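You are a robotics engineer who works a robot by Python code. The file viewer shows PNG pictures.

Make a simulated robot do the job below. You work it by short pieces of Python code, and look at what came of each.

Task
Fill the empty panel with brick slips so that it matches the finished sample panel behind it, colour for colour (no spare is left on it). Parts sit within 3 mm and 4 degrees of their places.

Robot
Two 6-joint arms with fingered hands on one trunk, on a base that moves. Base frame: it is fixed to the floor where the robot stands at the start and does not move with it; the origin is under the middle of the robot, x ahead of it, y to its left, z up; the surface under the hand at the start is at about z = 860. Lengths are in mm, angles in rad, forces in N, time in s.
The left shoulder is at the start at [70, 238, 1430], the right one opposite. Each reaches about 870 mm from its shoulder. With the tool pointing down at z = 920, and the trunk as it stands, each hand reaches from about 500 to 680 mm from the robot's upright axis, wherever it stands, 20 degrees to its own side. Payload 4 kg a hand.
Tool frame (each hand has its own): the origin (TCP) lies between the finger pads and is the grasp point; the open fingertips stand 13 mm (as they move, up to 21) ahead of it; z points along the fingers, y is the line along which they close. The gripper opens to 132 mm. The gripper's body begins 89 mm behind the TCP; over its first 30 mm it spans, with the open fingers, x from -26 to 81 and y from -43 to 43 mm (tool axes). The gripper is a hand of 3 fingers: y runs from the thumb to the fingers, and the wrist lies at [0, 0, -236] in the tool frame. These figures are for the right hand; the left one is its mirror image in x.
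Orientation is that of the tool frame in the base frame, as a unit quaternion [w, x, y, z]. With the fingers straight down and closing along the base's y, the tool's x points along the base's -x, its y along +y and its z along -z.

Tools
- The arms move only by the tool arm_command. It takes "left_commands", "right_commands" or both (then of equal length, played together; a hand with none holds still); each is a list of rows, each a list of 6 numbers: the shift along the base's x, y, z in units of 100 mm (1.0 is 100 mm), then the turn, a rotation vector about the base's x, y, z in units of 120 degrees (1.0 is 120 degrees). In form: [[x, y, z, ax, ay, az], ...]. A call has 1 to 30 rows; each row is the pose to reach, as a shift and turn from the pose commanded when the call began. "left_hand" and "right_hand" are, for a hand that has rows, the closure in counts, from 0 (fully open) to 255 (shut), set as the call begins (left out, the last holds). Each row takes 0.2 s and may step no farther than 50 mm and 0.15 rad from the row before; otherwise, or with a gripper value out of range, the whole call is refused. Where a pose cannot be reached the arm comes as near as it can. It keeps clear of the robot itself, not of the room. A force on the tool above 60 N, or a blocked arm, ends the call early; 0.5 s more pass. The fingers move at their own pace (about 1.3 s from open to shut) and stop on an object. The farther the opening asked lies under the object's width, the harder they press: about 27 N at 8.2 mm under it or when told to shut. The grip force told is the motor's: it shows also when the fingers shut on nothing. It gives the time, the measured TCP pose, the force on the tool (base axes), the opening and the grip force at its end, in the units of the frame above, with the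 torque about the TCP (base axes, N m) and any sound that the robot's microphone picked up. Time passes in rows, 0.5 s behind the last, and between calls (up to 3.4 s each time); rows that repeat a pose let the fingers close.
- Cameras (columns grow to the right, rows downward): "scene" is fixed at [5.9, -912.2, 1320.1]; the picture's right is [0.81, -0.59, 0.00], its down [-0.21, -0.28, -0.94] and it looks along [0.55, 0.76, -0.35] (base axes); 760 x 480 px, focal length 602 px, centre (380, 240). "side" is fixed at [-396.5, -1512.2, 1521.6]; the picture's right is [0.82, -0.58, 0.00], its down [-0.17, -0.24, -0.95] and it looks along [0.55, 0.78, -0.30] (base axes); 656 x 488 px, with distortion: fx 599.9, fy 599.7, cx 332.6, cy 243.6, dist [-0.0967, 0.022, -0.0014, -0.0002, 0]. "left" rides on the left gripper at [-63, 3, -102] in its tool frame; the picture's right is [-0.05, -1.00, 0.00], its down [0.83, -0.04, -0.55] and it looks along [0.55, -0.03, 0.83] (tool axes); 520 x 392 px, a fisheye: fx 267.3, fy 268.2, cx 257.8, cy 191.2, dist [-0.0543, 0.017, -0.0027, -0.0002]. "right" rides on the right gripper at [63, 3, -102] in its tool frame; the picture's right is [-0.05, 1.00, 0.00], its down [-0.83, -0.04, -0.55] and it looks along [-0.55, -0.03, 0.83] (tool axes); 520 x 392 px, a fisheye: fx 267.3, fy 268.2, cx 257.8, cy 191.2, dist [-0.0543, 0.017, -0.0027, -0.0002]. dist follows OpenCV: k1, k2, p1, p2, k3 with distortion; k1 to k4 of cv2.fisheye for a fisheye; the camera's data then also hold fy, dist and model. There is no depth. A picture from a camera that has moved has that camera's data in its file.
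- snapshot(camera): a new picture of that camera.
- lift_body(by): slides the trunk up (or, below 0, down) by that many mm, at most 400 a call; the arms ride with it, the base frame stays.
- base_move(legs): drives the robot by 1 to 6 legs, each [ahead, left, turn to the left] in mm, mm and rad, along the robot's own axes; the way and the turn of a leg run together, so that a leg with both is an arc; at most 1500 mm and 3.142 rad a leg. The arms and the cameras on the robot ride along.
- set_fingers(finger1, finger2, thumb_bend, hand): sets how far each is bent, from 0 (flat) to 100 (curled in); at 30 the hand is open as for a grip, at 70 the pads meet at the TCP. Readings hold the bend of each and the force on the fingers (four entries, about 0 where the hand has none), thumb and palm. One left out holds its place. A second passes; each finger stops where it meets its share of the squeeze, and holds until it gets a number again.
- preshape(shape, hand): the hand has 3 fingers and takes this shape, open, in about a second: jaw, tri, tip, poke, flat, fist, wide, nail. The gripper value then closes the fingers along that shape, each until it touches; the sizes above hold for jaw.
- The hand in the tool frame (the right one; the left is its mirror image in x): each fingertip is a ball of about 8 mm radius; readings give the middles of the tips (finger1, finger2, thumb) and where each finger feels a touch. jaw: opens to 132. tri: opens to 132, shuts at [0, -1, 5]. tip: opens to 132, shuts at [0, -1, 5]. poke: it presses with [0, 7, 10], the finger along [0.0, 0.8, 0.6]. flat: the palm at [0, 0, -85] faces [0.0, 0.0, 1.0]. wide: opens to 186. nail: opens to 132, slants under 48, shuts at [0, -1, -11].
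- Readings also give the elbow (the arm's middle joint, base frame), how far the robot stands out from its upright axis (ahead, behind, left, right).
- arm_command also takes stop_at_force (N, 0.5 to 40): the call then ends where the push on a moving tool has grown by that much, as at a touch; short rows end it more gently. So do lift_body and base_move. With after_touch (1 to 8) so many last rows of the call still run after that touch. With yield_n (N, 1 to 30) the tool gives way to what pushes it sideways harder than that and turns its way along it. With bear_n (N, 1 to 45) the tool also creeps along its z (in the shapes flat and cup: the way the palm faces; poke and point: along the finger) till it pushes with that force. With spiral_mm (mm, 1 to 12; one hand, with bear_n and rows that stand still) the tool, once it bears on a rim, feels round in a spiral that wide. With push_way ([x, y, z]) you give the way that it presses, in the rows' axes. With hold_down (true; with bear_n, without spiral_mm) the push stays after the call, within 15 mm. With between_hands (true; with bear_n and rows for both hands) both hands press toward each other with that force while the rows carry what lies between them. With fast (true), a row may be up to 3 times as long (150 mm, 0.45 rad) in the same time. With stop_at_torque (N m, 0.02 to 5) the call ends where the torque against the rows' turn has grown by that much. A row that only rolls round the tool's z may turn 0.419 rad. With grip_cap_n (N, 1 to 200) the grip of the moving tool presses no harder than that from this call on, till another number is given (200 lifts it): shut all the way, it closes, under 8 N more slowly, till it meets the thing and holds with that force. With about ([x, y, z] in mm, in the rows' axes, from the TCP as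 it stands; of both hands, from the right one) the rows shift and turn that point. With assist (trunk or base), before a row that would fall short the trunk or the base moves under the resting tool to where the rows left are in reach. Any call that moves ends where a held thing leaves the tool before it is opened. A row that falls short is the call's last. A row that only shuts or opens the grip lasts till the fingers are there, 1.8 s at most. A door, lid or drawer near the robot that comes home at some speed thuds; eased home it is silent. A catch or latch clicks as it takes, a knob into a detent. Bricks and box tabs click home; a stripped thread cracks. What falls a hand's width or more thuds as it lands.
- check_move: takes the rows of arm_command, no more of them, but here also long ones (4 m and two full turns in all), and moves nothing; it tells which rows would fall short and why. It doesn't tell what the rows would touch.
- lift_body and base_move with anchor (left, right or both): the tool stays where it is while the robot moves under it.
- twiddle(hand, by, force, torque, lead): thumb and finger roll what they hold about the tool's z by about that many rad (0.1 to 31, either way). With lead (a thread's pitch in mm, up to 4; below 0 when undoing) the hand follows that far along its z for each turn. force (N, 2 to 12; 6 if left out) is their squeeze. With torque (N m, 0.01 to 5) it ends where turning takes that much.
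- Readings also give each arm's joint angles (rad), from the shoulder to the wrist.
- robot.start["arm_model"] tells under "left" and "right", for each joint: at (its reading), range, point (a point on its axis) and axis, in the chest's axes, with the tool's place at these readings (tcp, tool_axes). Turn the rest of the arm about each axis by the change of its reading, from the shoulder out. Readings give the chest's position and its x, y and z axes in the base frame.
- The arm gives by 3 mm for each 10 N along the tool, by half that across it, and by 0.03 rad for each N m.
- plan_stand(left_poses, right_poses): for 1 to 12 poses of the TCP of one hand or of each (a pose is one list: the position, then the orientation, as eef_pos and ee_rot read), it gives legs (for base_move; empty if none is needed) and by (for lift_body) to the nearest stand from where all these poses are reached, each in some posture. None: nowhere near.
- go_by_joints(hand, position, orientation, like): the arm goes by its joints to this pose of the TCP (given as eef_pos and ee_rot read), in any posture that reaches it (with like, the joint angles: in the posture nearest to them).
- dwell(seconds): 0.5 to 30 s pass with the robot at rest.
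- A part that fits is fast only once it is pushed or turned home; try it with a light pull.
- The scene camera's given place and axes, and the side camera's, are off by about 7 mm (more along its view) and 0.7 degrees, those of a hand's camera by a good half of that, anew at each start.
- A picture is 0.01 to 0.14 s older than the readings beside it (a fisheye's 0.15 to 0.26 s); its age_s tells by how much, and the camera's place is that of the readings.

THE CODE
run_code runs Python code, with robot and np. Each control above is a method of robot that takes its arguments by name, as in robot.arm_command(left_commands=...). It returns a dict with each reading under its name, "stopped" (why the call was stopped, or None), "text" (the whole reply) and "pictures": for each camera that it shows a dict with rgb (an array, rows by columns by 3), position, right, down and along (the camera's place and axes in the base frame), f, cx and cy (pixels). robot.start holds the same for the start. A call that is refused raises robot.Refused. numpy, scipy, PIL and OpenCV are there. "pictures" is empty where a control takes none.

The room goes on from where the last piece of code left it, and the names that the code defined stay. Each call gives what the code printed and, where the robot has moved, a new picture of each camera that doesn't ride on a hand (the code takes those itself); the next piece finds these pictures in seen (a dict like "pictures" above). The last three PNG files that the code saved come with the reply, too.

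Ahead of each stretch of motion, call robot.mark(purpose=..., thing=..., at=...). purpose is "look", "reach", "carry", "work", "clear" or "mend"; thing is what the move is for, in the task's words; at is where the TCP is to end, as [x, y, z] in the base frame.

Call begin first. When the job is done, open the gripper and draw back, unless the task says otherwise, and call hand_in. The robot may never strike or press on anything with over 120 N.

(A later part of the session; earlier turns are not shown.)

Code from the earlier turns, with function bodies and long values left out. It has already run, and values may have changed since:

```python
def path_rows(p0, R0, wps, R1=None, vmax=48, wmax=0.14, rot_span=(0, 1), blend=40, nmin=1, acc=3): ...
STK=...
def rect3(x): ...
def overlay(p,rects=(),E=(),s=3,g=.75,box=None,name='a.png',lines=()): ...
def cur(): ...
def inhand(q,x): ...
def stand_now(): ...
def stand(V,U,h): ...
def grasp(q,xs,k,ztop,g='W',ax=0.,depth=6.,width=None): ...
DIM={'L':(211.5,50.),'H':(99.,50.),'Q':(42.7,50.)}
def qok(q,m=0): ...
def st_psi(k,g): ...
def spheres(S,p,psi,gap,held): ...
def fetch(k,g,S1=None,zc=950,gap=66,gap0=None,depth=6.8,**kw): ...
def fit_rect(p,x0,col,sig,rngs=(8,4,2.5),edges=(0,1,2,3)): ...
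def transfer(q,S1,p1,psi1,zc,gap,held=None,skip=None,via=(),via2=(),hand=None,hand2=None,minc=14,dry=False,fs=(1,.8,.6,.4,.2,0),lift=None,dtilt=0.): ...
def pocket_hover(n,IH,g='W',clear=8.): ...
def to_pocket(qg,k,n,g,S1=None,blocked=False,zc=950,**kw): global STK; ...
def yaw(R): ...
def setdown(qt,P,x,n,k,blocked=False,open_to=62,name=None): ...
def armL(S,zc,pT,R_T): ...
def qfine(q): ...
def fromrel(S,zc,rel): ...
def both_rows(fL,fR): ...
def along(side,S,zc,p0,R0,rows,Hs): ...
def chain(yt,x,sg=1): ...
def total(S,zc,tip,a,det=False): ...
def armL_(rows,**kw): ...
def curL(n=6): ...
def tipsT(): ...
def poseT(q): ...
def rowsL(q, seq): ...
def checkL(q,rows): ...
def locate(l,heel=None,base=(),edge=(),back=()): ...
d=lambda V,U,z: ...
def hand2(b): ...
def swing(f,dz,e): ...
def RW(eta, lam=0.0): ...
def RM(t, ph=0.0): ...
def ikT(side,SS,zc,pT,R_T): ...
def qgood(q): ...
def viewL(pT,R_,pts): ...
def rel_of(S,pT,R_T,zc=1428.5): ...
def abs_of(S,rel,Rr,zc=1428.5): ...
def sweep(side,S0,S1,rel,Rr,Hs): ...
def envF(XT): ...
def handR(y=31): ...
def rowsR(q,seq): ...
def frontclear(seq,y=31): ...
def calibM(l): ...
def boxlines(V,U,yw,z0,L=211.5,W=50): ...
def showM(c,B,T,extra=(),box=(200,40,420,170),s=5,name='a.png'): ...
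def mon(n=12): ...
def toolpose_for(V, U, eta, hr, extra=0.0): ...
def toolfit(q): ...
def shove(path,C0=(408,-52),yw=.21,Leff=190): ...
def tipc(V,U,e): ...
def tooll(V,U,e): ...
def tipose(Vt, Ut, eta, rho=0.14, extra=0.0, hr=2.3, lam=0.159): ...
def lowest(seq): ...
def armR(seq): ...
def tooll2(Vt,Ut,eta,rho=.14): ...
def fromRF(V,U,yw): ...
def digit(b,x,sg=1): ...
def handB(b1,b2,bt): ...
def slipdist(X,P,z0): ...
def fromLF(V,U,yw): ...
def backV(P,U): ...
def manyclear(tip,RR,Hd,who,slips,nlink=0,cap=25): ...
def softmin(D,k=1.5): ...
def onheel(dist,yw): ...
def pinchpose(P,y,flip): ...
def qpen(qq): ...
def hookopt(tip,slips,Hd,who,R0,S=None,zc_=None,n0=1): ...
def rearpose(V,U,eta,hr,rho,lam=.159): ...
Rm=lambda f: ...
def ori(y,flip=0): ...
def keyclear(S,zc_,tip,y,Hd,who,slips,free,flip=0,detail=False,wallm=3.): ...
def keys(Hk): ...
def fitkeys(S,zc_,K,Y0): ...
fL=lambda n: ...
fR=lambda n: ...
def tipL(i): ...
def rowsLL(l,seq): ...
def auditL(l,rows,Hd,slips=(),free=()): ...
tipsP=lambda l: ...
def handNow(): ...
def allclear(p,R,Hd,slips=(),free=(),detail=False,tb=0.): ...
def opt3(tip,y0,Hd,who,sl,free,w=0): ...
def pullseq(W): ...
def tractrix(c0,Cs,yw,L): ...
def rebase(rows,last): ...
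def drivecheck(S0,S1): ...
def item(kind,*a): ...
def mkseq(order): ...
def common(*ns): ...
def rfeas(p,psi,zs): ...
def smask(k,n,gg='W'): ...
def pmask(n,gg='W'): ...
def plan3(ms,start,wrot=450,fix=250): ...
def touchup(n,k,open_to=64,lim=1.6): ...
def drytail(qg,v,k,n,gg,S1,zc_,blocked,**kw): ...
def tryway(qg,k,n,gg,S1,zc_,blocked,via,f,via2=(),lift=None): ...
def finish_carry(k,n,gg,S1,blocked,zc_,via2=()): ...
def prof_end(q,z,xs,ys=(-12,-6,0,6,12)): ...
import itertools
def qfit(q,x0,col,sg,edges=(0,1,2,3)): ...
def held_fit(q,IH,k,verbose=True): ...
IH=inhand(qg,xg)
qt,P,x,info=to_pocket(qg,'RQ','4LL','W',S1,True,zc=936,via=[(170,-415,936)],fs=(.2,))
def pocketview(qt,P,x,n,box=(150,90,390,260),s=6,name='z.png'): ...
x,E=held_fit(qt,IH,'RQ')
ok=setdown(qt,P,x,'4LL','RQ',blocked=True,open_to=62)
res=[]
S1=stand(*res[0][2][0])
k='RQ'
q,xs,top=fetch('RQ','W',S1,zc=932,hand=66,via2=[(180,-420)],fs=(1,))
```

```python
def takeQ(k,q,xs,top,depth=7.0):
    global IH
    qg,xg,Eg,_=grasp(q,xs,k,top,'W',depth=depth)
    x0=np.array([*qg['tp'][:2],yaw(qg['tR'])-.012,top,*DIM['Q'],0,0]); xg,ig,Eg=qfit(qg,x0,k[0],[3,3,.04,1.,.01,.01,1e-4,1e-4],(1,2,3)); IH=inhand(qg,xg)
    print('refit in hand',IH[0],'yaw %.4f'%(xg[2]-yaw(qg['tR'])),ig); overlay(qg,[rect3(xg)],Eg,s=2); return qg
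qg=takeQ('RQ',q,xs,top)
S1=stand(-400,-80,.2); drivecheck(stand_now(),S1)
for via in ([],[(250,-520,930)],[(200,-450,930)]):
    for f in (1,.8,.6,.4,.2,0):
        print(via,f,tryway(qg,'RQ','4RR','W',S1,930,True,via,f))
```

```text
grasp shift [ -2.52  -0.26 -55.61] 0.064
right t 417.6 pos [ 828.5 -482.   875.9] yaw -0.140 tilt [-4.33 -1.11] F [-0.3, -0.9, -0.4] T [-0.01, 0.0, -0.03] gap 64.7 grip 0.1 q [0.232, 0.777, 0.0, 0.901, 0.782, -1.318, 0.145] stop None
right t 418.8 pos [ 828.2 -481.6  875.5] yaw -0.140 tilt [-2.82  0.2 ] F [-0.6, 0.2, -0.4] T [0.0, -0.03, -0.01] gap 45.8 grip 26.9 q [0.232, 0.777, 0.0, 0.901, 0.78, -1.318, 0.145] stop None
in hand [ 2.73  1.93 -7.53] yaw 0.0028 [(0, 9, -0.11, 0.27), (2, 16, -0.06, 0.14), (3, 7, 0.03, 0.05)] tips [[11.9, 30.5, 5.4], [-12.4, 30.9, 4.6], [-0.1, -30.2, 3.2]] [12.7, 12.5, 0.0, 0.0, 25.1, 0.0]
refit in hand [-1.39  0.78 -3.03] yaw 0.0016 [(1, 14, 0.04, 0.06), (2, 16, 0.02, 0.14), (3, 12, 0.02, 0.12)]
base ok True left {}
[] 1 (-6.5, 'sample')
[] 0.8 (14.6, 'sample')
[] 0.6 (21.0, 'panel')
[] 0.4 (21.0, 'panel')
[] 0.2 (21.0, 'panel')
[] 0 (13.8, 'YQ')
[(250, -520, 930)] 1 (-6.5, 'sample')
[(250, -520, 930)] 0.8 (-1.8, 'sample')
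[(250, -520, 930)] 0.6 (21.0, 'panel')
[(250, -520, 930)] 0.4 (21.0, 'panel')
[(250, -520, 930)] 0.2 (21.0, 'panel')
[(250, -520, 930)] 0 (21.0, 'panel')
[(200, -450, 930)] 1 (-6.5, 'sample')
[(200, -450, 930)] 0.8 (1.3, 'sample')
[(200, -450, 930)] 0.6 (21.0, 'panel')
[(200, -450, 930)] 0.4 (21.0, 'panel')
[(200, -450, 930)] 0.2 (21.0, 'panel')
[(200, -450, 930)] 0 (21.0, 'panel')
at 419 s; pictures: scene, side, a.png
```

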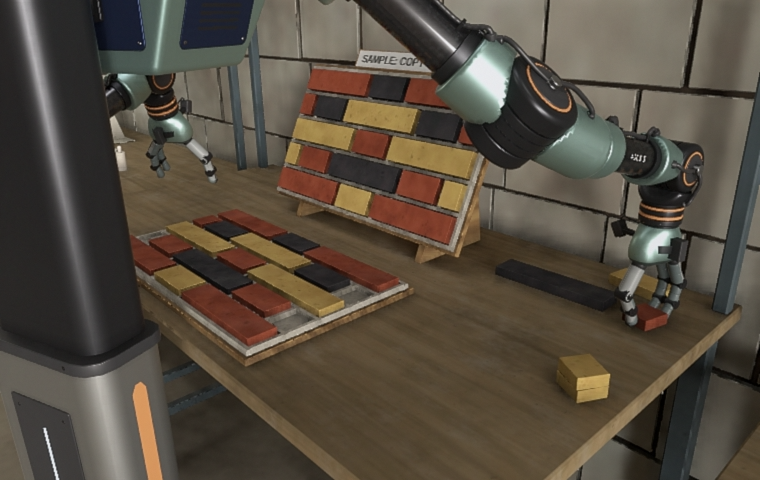

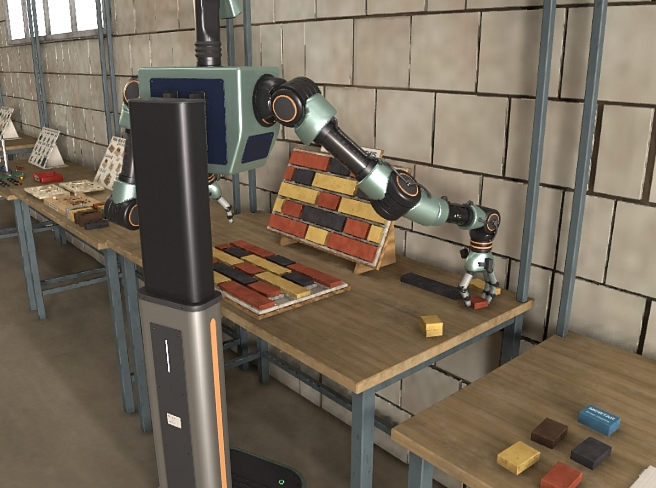

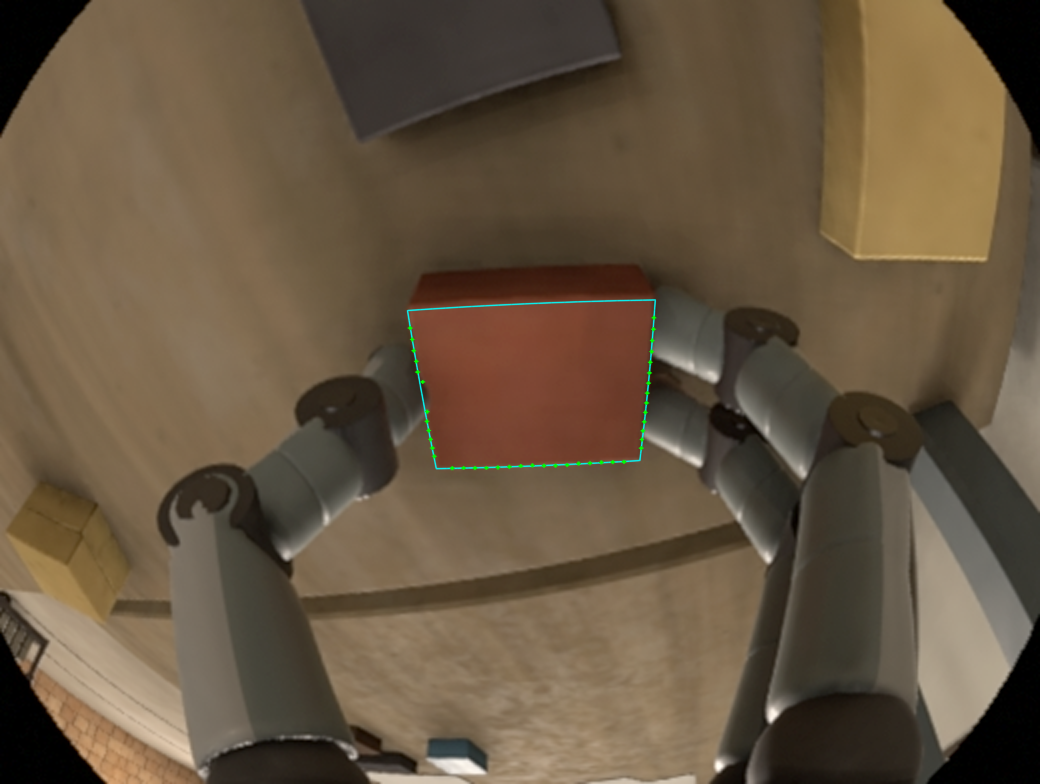

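```python
IH[0][0]+=1.2
print(tryway(qg,'RQ','4RR','W',S1,934,True,[],.4))
qt,P,x,info=to_pocket(qg,'RQ','4RR','W',S1,True,zc=934,fs=(.4,))
print(info['sd'][:3]); pocketview(qt,P,x,'4RR')
```

```text
(25.0, 'panel')
clearance (25.0, 'panel') share before the drive 0.4
right t 420.5 pos [ 763.9 -350.6  934.3] yaw 0.034 tilt [-5.7   2.73] F [-0.6, 0.2, -1.2] T [-0.01, 0.0, -0.03] gap 45.7 grip 26.7 q [-0.017, 0.752, 0.0, 1.593, 0.754, -1.573, 0.454] stop None
drive [-111.17  139.26   -0.17] aim [ 25.2  -32.96   0.31] got [26.4, -28.3, 0.301] t 422.5 stop None
right t 424.4 pos [ 503.2 -154.1  907. ] yaw 0.105 tilt [-1.63  4.16] F [-0.1, 0.0, -0.1] T [0.04, 0.01, 0.02] gap 45.5 grip 27.1 q [0.007, 0.077, 0.0, 1.77, 0.082, -1.777, 0.211] stop None
panel dV,dU [ 0.77 -0.48] dz 0.87 dyaw -0.0043 tilt [-1.32  1.  ] sd [0.74 0.43 0.36] ribs 1 2 slip pts 64 med [0.14, 0.19]
held in hand [-1.52  0.74 -2.61] was [-0.19  0.78 -3.03] yaw in hand 0.0023 pitch,roll [3.43 1.12] [(1, 14, 0.02, 0.06), (2, 16, -0.0, 0.12), (3, 12, 0.07, 0.16)]
aim [-1.16  0.33] -0.0038 underside 11.8
[0.74 0.43 0.36]
at 424 s; pictures: scene, side, b.png, z.png
```

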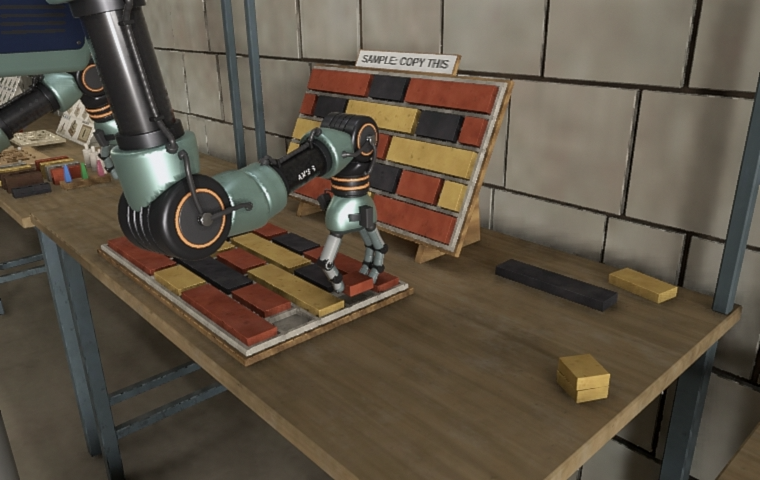

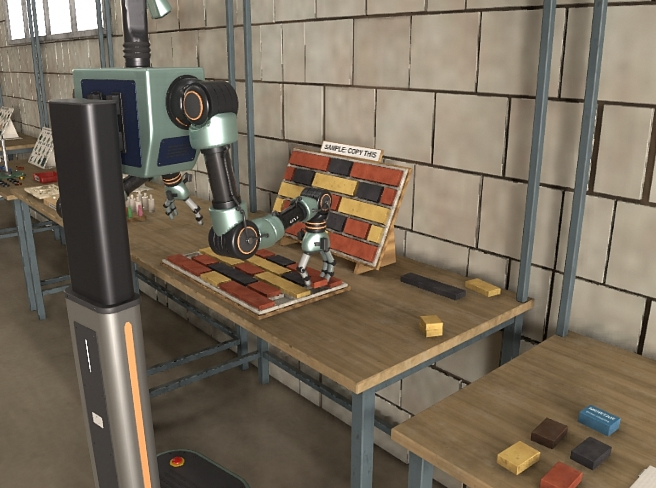

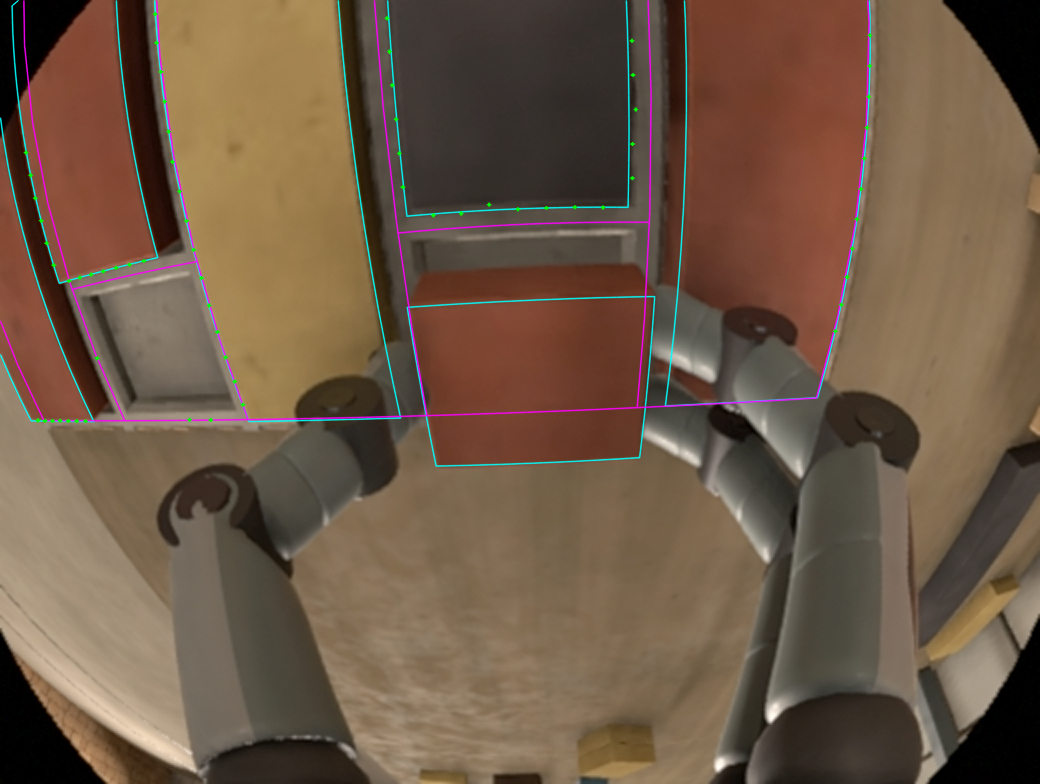

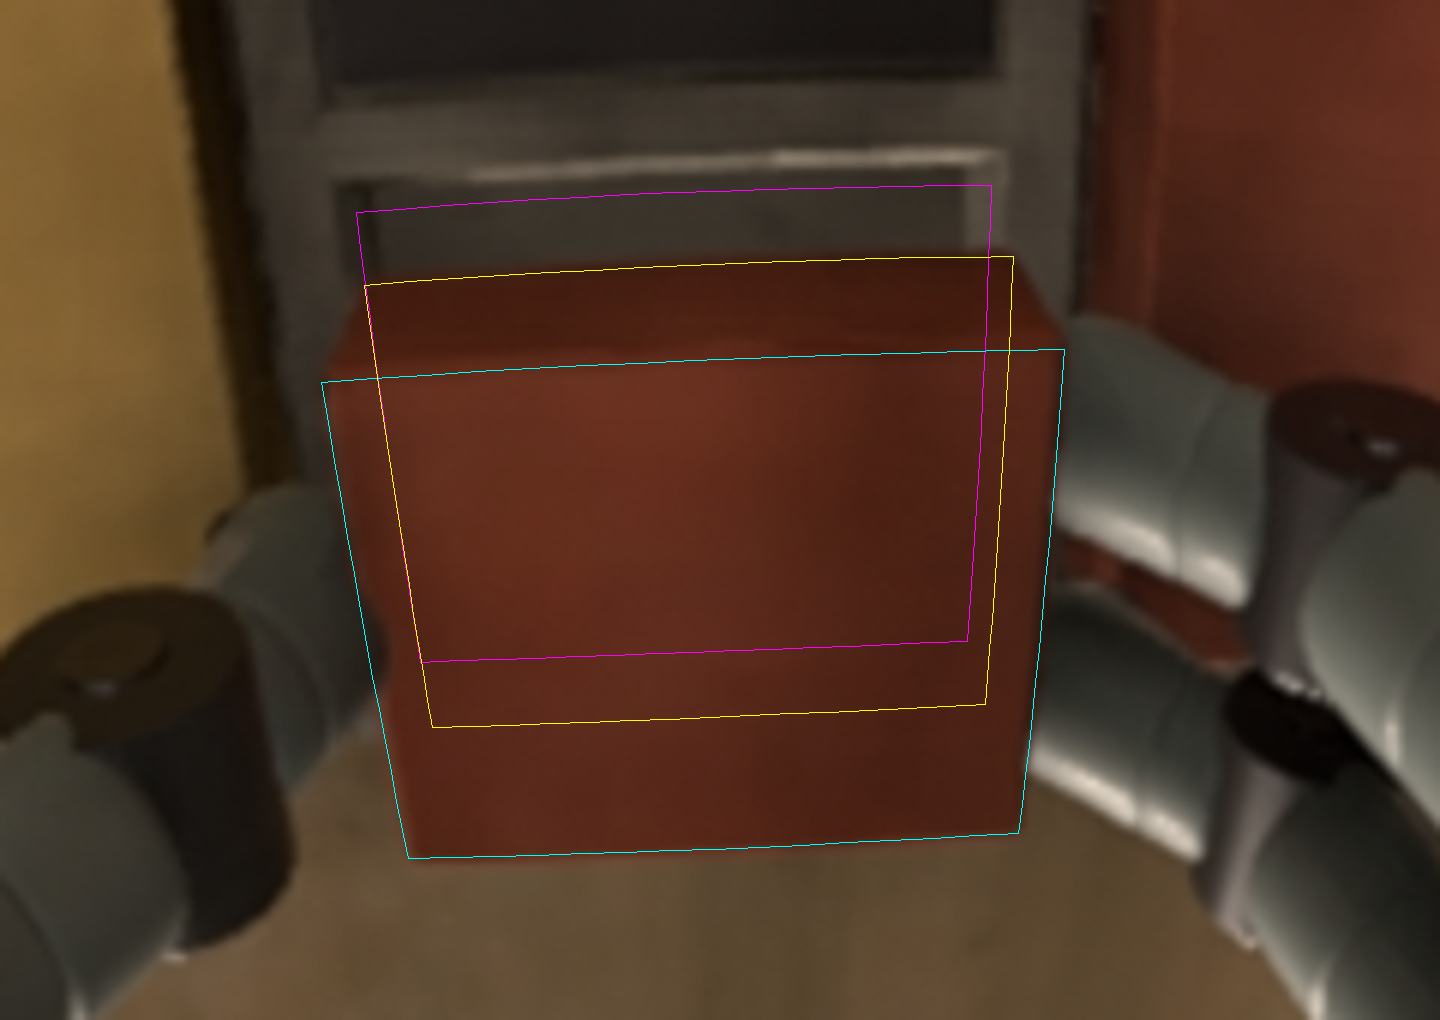

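```python
IH[0][0]-=1.2
x,E=held_fit(qt,IH,'RQ')
ok=setdown(qt,P,x,'4RR','RQ',blocked=True,open_to=62); print(ok)
```

```text
held in hand [-1.54  0.74 -2.6 ] was [-1.39  0.78 -3.03] yaw in hand 0.0023 pitch,roll [3.52 1.12] [(1, 14, 0.01, 0.06), (2, 16, 0.0, 0.12), (3, 12, 0.06, 0.15)]
set: shift [-1.23  0.94] -0.0038 dz -3.1 underside then 8.8 over the ribs
right t 425.1 pos [ 503.2 -153.   903.4] yaw 0.105 tilt [-1.63  4.16] F [-0.2, -0.9, -0.3] T [-0.01, 0.04, -0.02] gap 45.5 grip 26.9 q [0.005, 0.073, 0.0, 1.761, 0.079, -1.768, 0.211] stop None
panel dV,dU [0.8  1.24] dz -0.10 dyaw -0.0031 tilt [-0.89  0.69] sd [0.75 0.48 0.4 ] ribs 0 0 slip pts 63 med [0.21]
held in hand [-1.48  0.74 -2.67] was [-1.39  0.78 -3.03] yaw in hand 0.0035 pitch,roll [3.38 2.4 ] [(1, 14, 0.02, 0.1), (2, 16, -0.0, 0.12), (3, 12, 0.06, 0.19)]
left over [-0.78  1.27] -0.0030 underside 9.1
right t 426.9 pos [ 503.7 -152.9  903.6] yaw 0.105 tilt [-0.15  2.83] F [-0.1, 0.2, 1.4] T [0.02, -0.02, 0.03] gap 61.7 grip 0.1 q [0.007, 0.075, 0.0, 1.761, 0.08, -1.766, 0.211] stop None
panel dV,dU [0.55 0.59] dz 0.34 dyaw 0.0002 tilt [-0.71  0.61] sd [0.75 0.43 0.33] ribs 0 1 slip pts 81 med [0.05, 0.16]
laid 4RR [-0.52 -0.26 -0.  ] -0.0038
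  own fit dz 0.0 [-0.49 -0.18] [(0, 15, -1.88, 1.88), (1, 14, 0.09, 0.12), (2, 16, -0.09, 0.11), (3, 14, 0.11, 0.14)]
True
at 427 s; pictures: scene, side, a.png
```

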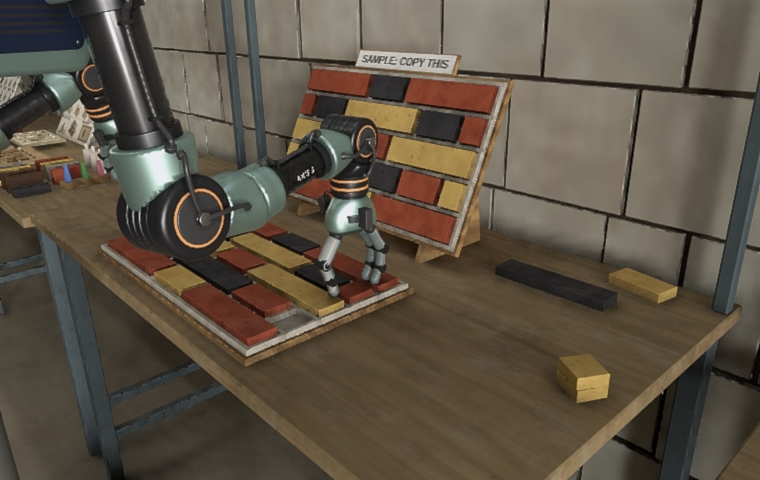

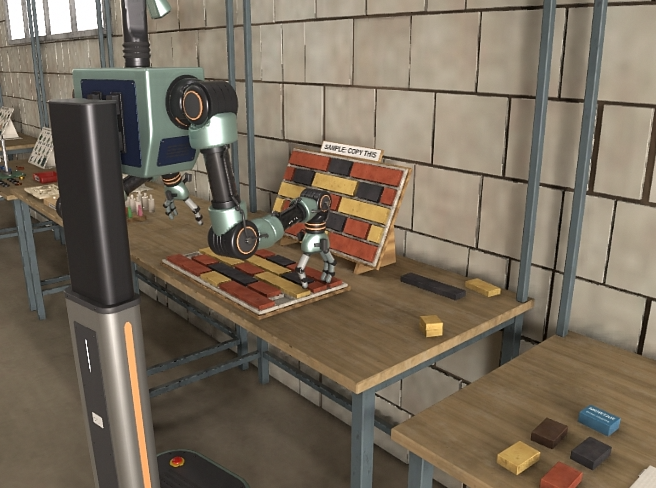

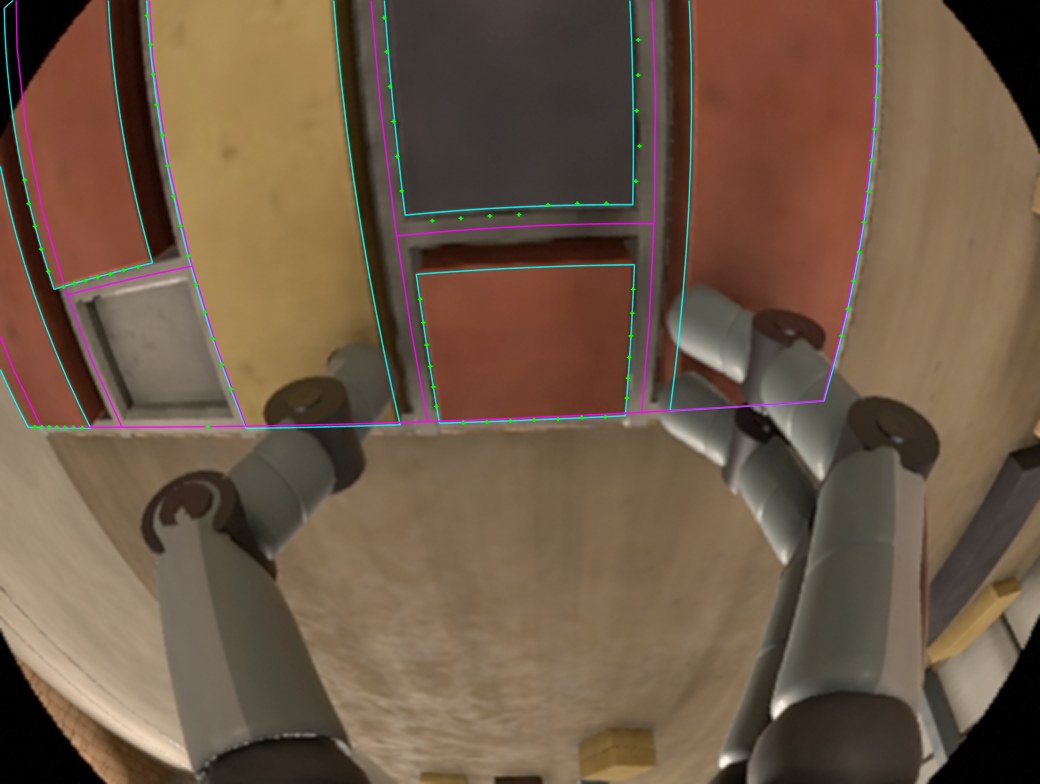

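```python
q=cur(); k='YQ'
transfer(q,None,np.r_[STK[k]['c'][:2],935.2],st_psi(k,'W'),938,66,skip=k,dry=True)
q,xs,top=fetch('YQ','W',None,zc=935.2,hand=66)
```

```text
clearance (35.0, 'panel')
clearance (32.2, 'panel')
right t 430.0 pos [ 602.2 -533.9  935.9] yaw 1.138 tilt [-3.48  2.81] F [-0.1, 0.4, 0.3] T [0.02, -0.02, 0.02] gap 65.2 grip 0.0 q [0.169, 0.932, 0.0, 1.009, 0.935, -1.401, -1.283] stop None
YQ [ 602.24 -531.23    1.13  899.7 ] moved [ 0.5   2.24 -0.01] dz 2.5 [(0, 16, -0.93, 0.93), (1, 14, 0.11, 0.12), (2, 16, -0.2, 0.2), (3, 14, 0.12, 0.18)]
at 430 s; pictures: scene, side, a.png
```

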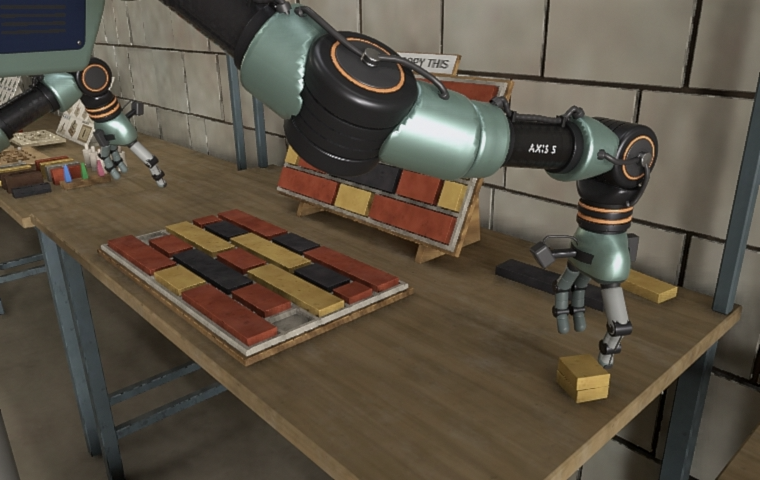

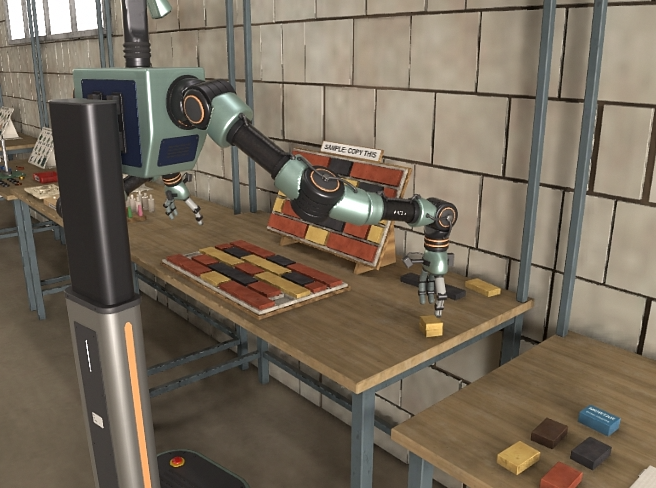

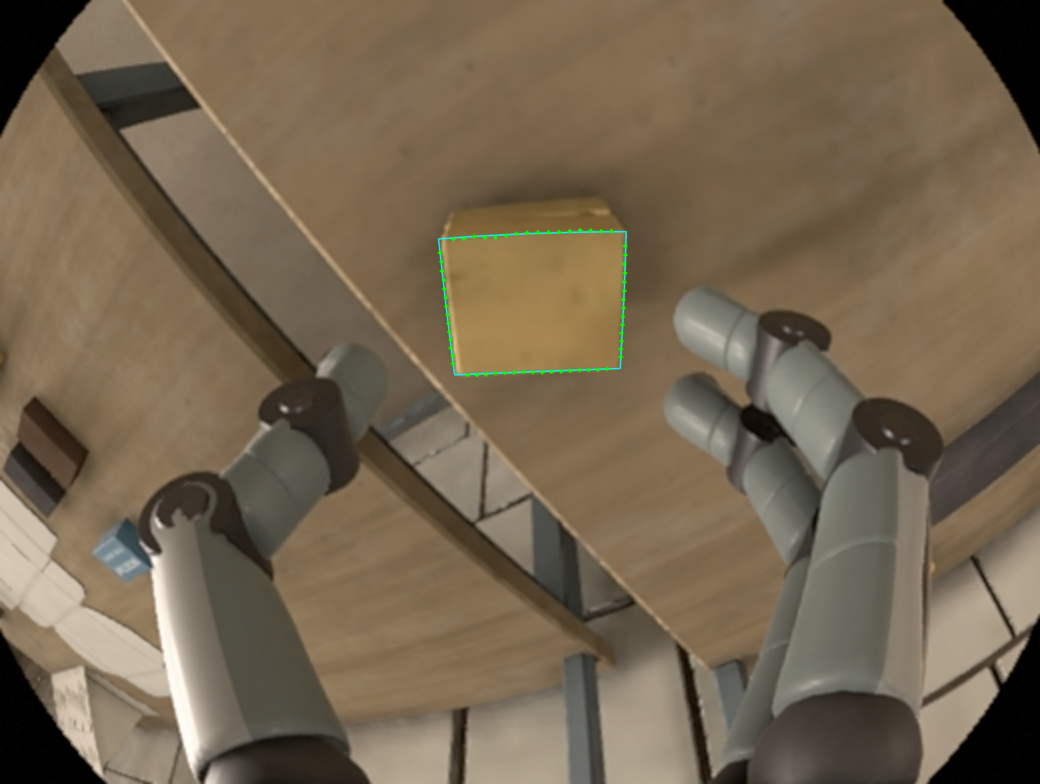

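```python
xs2,ii,EE=fit_rect(q,[*xs[:3],top+.4,*DIM['Q'],0,0],'Y',[6,6,.08,.2,1.5,1.5,1e-4,1e-4],rngs=(4,3,2.5)); print(xs2[:6],ii)
xs2[4:6]=DIM['Q']; xs2[:2]=(xs2[:2]*2+xs[:2])/3
STK['YQ']['c']=xs2[:3].copy()
qg=takeQ('YQ',q,xs2,top,depth=7.2)
tgt,psi=pocket_hover('2RR',IH,'W',clear=14.); STK['YQ']['n']-=1
try: transfer(qg,None,tgt,psi,934,45,DIM['Q'],dry=True)
finally: STK['YQ']['n']+=1
```

```text
[ 602.78 -531.46    1.14  897.61   44.47   50.58] [(0, 16, -0.07, 0.22), (1, 14, -0.01, 0.12), (2, 16, -0.05, 0.21), (3, 14, -0.01, 0.11)]
grasp shift [  0.33   2.   -41.03] -0.000
right t 431.7 pos [ 602.5 -534.3  894.7] yaw 1.138 tilt [-3.48  2.81] F [0.0, -0.5, 0.4] T [0.0, 0.01, 0.0] gap 65.2 grip 0.0 q [0.257, 0.84, 0.0, 0.834, 0.84, -1.325, -1.375] stop None
right t 433.0 pos [ 601.5 -533.3  894.7] yaw 1.138 tilt [-3.48  2.81] F [0.9, -0.1, -0.7] T [0.01, 0.01, 0.0] gap 45.0 grip 27.4 q [0.25, 0.841, 0.0, 0.843, 0.845, -1.325, -1.372] stop None
in hand [ 3.83  1.12 -7.85] yaw 0.0046 [(0, 10, -0.1, 0.12), (2, 16, -0.03, 0.15), (3, 6, -0.03, 0.43)] tips [[12.6, 30.8, 4.8], [-12.4, 29.7, 5.4], [0.1, -29.5, 3.4]] [12.6, 12.9, 0.0, 0.0, 25.4, 0.0]
refit in hand [ 0.31  0.17 -3.97] yaw -0.0041 [(1, 13, -0.05, 0.2), (2, 16, -0.02, 0.26), (3, 9, -0.05, 0.16)]
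clearance (25.0, 'panel')
at 433 s; pictures: scene, side, a.png
```

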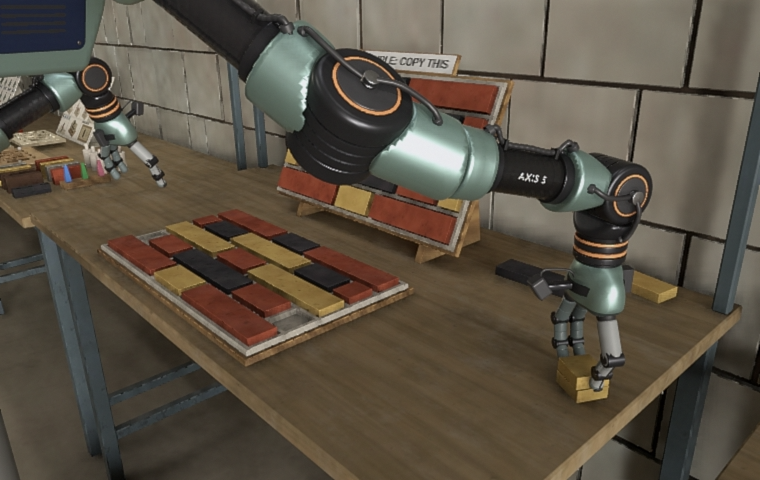

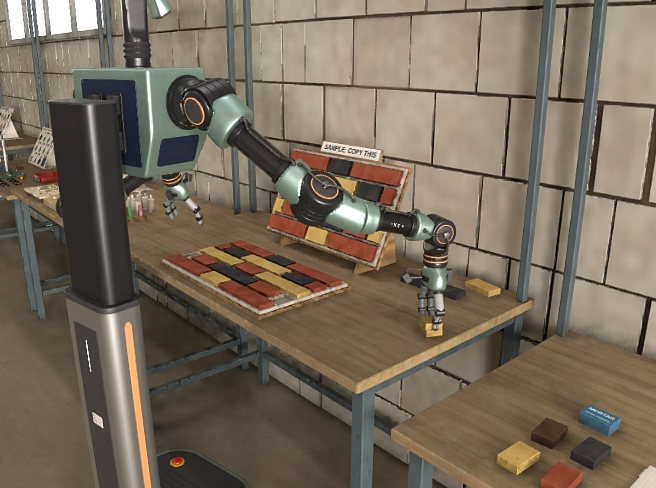

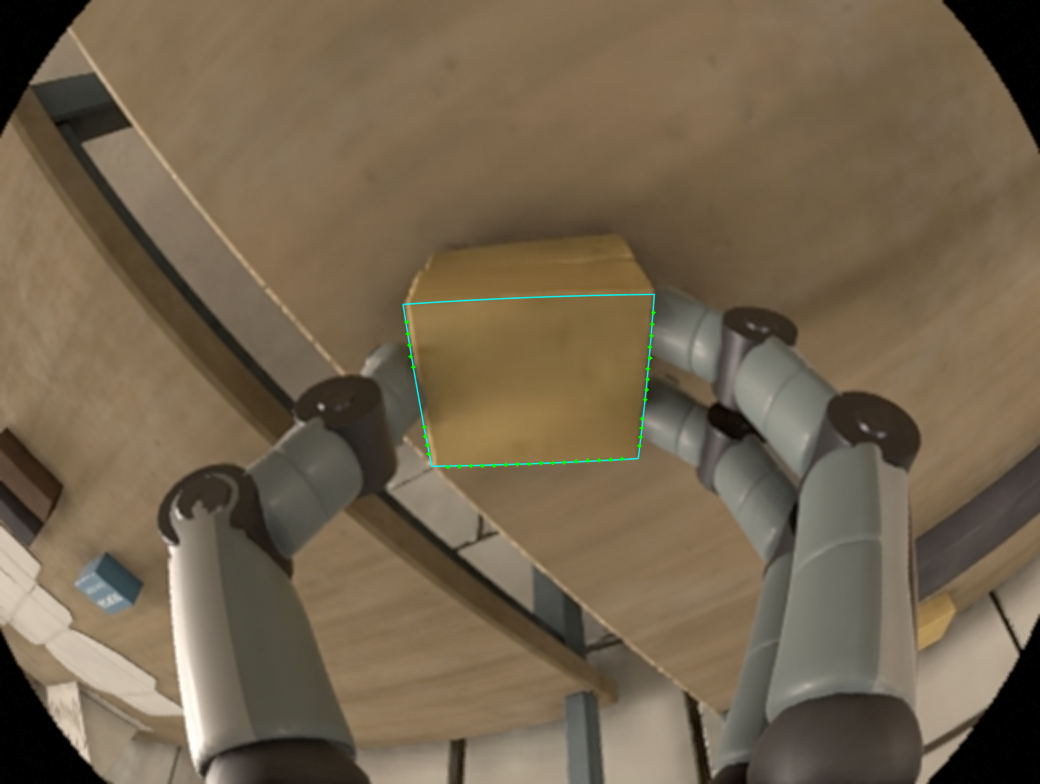

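```python
IH[0][:]=[-.2,.3,-3.0]
qt,P,x,info=to_pocket(qg,'YQ','2RR','W',None,True,zc=934)
print(info['sd'][:3]); pocketview(qt,P,x,'2RR')
```

```text
clearance (25.0, 'panel')
right t 436.5 pos [ 379.7 -166.8  909.2] yaw 0.113 tilt [-4.48  4.  ] F [0.2, 0.5, -0.2] T [-0.01, -0.02, 0.01] gap 45.0 grip 26.9 q [-0.375, -0.017, 0.0, 2.122, -0.012, -1.749, 0.18] stop None
panel dV,dU [ 1.47 -0.35] dz 1.02 dyaw 0.0016 tilt [-0.62  0.52] sd [0.72 0.47 0.34] ribs 0 0 slip pts 69 med [0.13]
held in hand [-0.44  0.29 -2.91] was [-0.2  0.3 -3. ] yaw in hand -0.0079 pitch,roll [-1.24  6.71] [(1, 14, -0.03, 0.15), (2, 16, -0.01, 0.38), (3, 13, 0.03, 0.27)]
aim [ 1.39 -1.18] 0.0051 underside 13.4
[0.72 0.47 0.34]
at 437 s; pictures: scene, side, b.png, z.png
```

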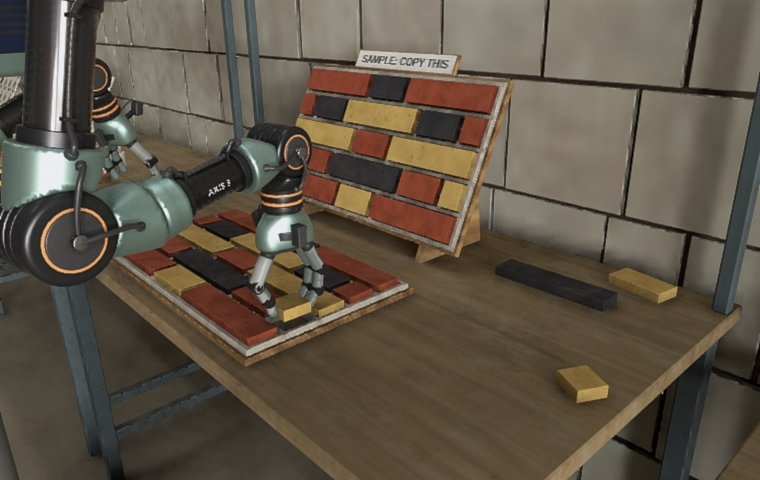

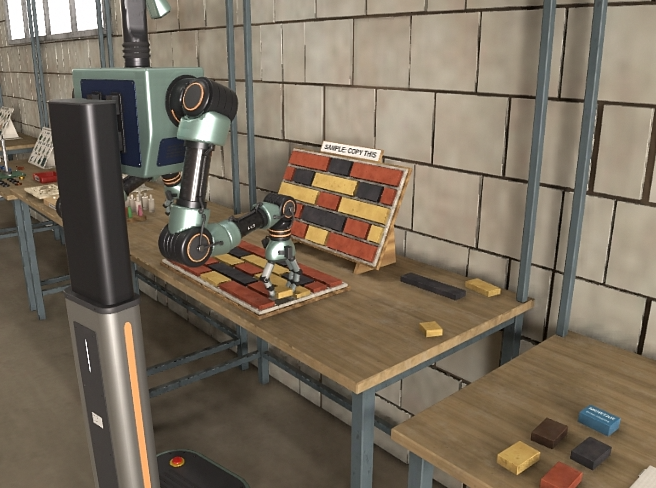

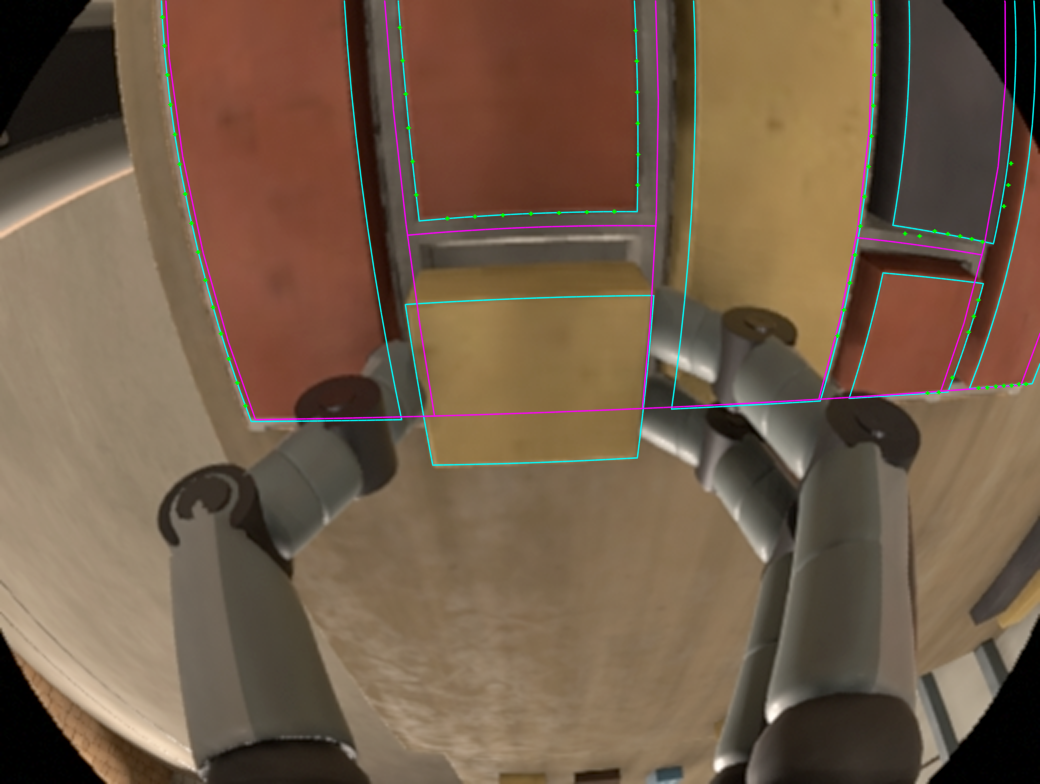

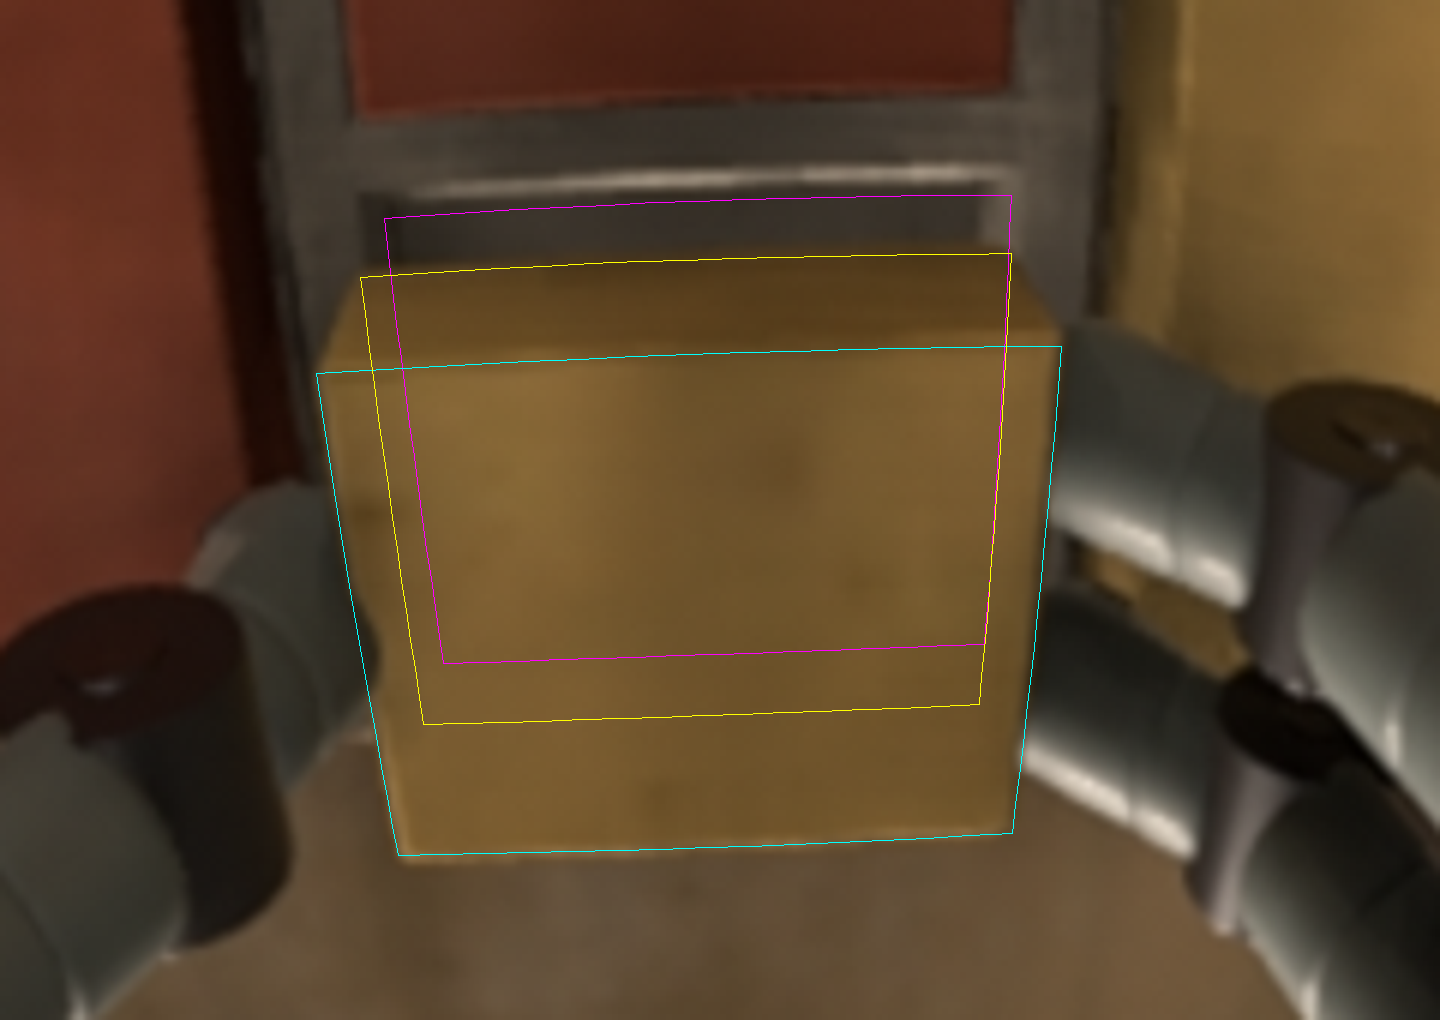

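```python
ok=setdown(qt,P,x,'2RR','YQ',blocked=True,open_to=62); print(ok)
```

```text
set: shift [ 1.39 -1.18] 0.0051 dz -4.3 underside then 9.2 over the ribs
right t 437.4 pos [ 379.2 -167.6  902.1] yaw 0.113 tilt [-4.48  4.  ] F [-0.2, 0.2, -0.7] T [0.01, 0.0, -0.04] gap 45.0 grip 26.7 q [-0.374, -0.012, 0.0, 2.105, -0.007, -1.735, 0.182] stop None
panel dV,dU [0.47 0.95] dz 0.25 dyaw -0.0001 tilt [-0.69  0.52] sd [0.72 0.46 0.32] ribs 0 0 slip pts 67 med [0.11]
held in hand [-0.59  0.33 -2.77] was [-0.2  0.3 -3. ] yaw in hand -0.0043 pitch,roll [-1.09  7.49] [(1, 14, 0.03, 0.18), (2, 16, -0.0, 0.16), (3, 13, 0.18, 0.41)]
left over [-0.52  0.29] 0.0005 underside 7.6
right t 439.1 pos [ 379.7 -168.1  904. ] yaw 0.113 tilt [-1.65  4.16] F [-1.0, -0.4, 1.4] T [-0.02, -0.01, 0.0] gap 62.8 grip 0.2 q [-0.374, -0.01, 0.0, 2.108, -0.005, -1.735, 0.183] stop None
panel dV,dU [1.61 0.42] dz 1.07 dyaw 0.0003 tilt [-0.15  0.54] sd [0.72 0.47 0.29] ribs 0 0 slip pts 83 med [0.1]
laid 2RR [-0.25  1.08 -0.01] -0.0088
  own fit dz 0.8 [-0.21  1.72] [(0, 16, -1.56, 1.56), (1, 14, 0.16, 0.21), (2, 16, -0.11, 0.15), (3, 14, 0.12, 0.16)]
True
at 439 s; pictures: scene, side, a.png
```

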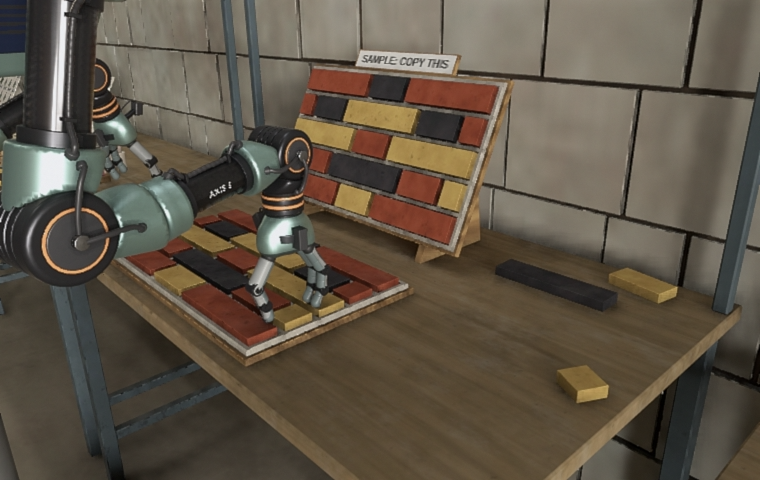

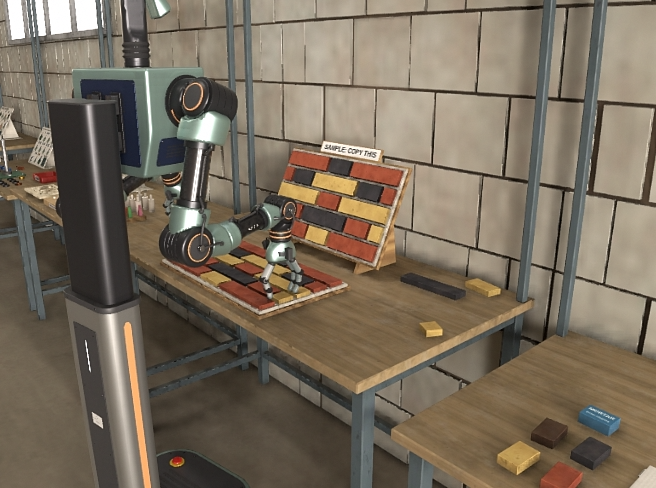

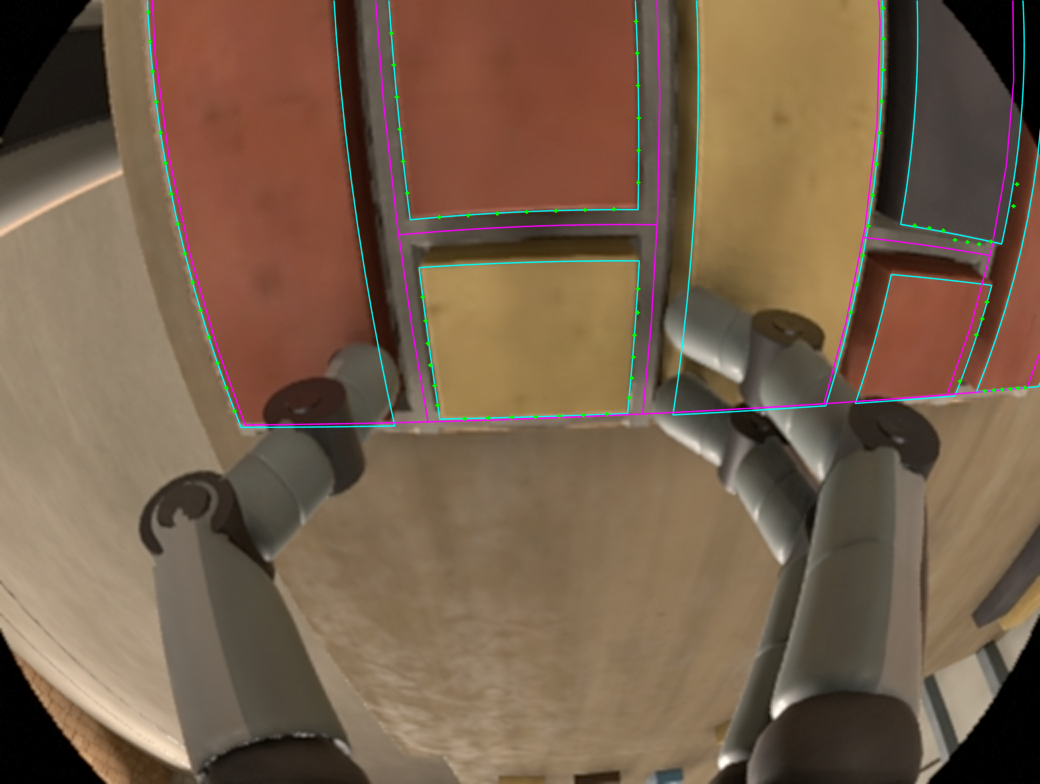

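```python
q=cur(); k='YQ'; S0=stand_now(); ps=st_psi(k,'W')
for z in (925,876,874):
    for dps in (-.08,0,.08):
        o=spheres(S0,np.r_[STK[k]['c'][:2],z],ps+dps,66,None); print(z,dps,None if o is None else (o[2],qok(o[2])))
rows=path_rows(q['tp'],q['tR'],[np.r_[q['tp'][:2],930],np.r_[STK[k]['c'][:2],925],np.r_[STK[k]['c'][:2],874]],np.array([0,0,ps-yaw(q['tR'])]),blend=[20,5],rot_span=(.1,.8))
print(robot.check_move(right_commands=rows.tolist())['text'])
print(plan3([pmask('2LL')],S0))
```

```text
925 -0.08 (array([ 0.21,  0.89,  0.  ,  0.93,  0.89, -1.37, -1.25]), np.True_)
925 0 (array([ 0.21,  0.89,  0.  ,  0.93,  0.89, -1.37, -1.33]), np.True_)
925 0.08 (array([ 0.21,  0.89,  0.  ,  0.93,  0.89, -1.37, -1.41]), np.True_)
876 -0.08 (array([ 0.33,  0.79,  0.  ,  0.69,  0.78, -1.26, -1.37]), np.True_)
876 0 (array([ 0.33,  0.79,  0.  ,  0.69,  0.78, -1.26, -1.45]), np.True_)
876 0.08 (array([ 0.33,  0.79,  0.  ,  0.69,  0.78, -1.26, -1.53]), np.True_)
874 -0.08 (array([ 0.34,  0.79,  0.  ,  0.68,  0.78, -1.26, -1.37]), np.True_)
874 0 (array([ 0.34,  0.79,  0.  ,  0.68,  0.78, -1.26, -1.45]), np.True_)
874 0.08 (array([ 0.34,  0.79,  0.  ,  0.68,  0.78, -1.26, -1.53]), np.True_)
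every row is in reach
right fingertips at the last pose, as now bent (base frame): [[609.0, -489.0, 869.0], [630.0, -500.0, 869.0], [586.0, -568.0, 870.0]]
([(-600.0, 120.0, 0.65)], 737)
at 439 s; pictures: scene, side
```

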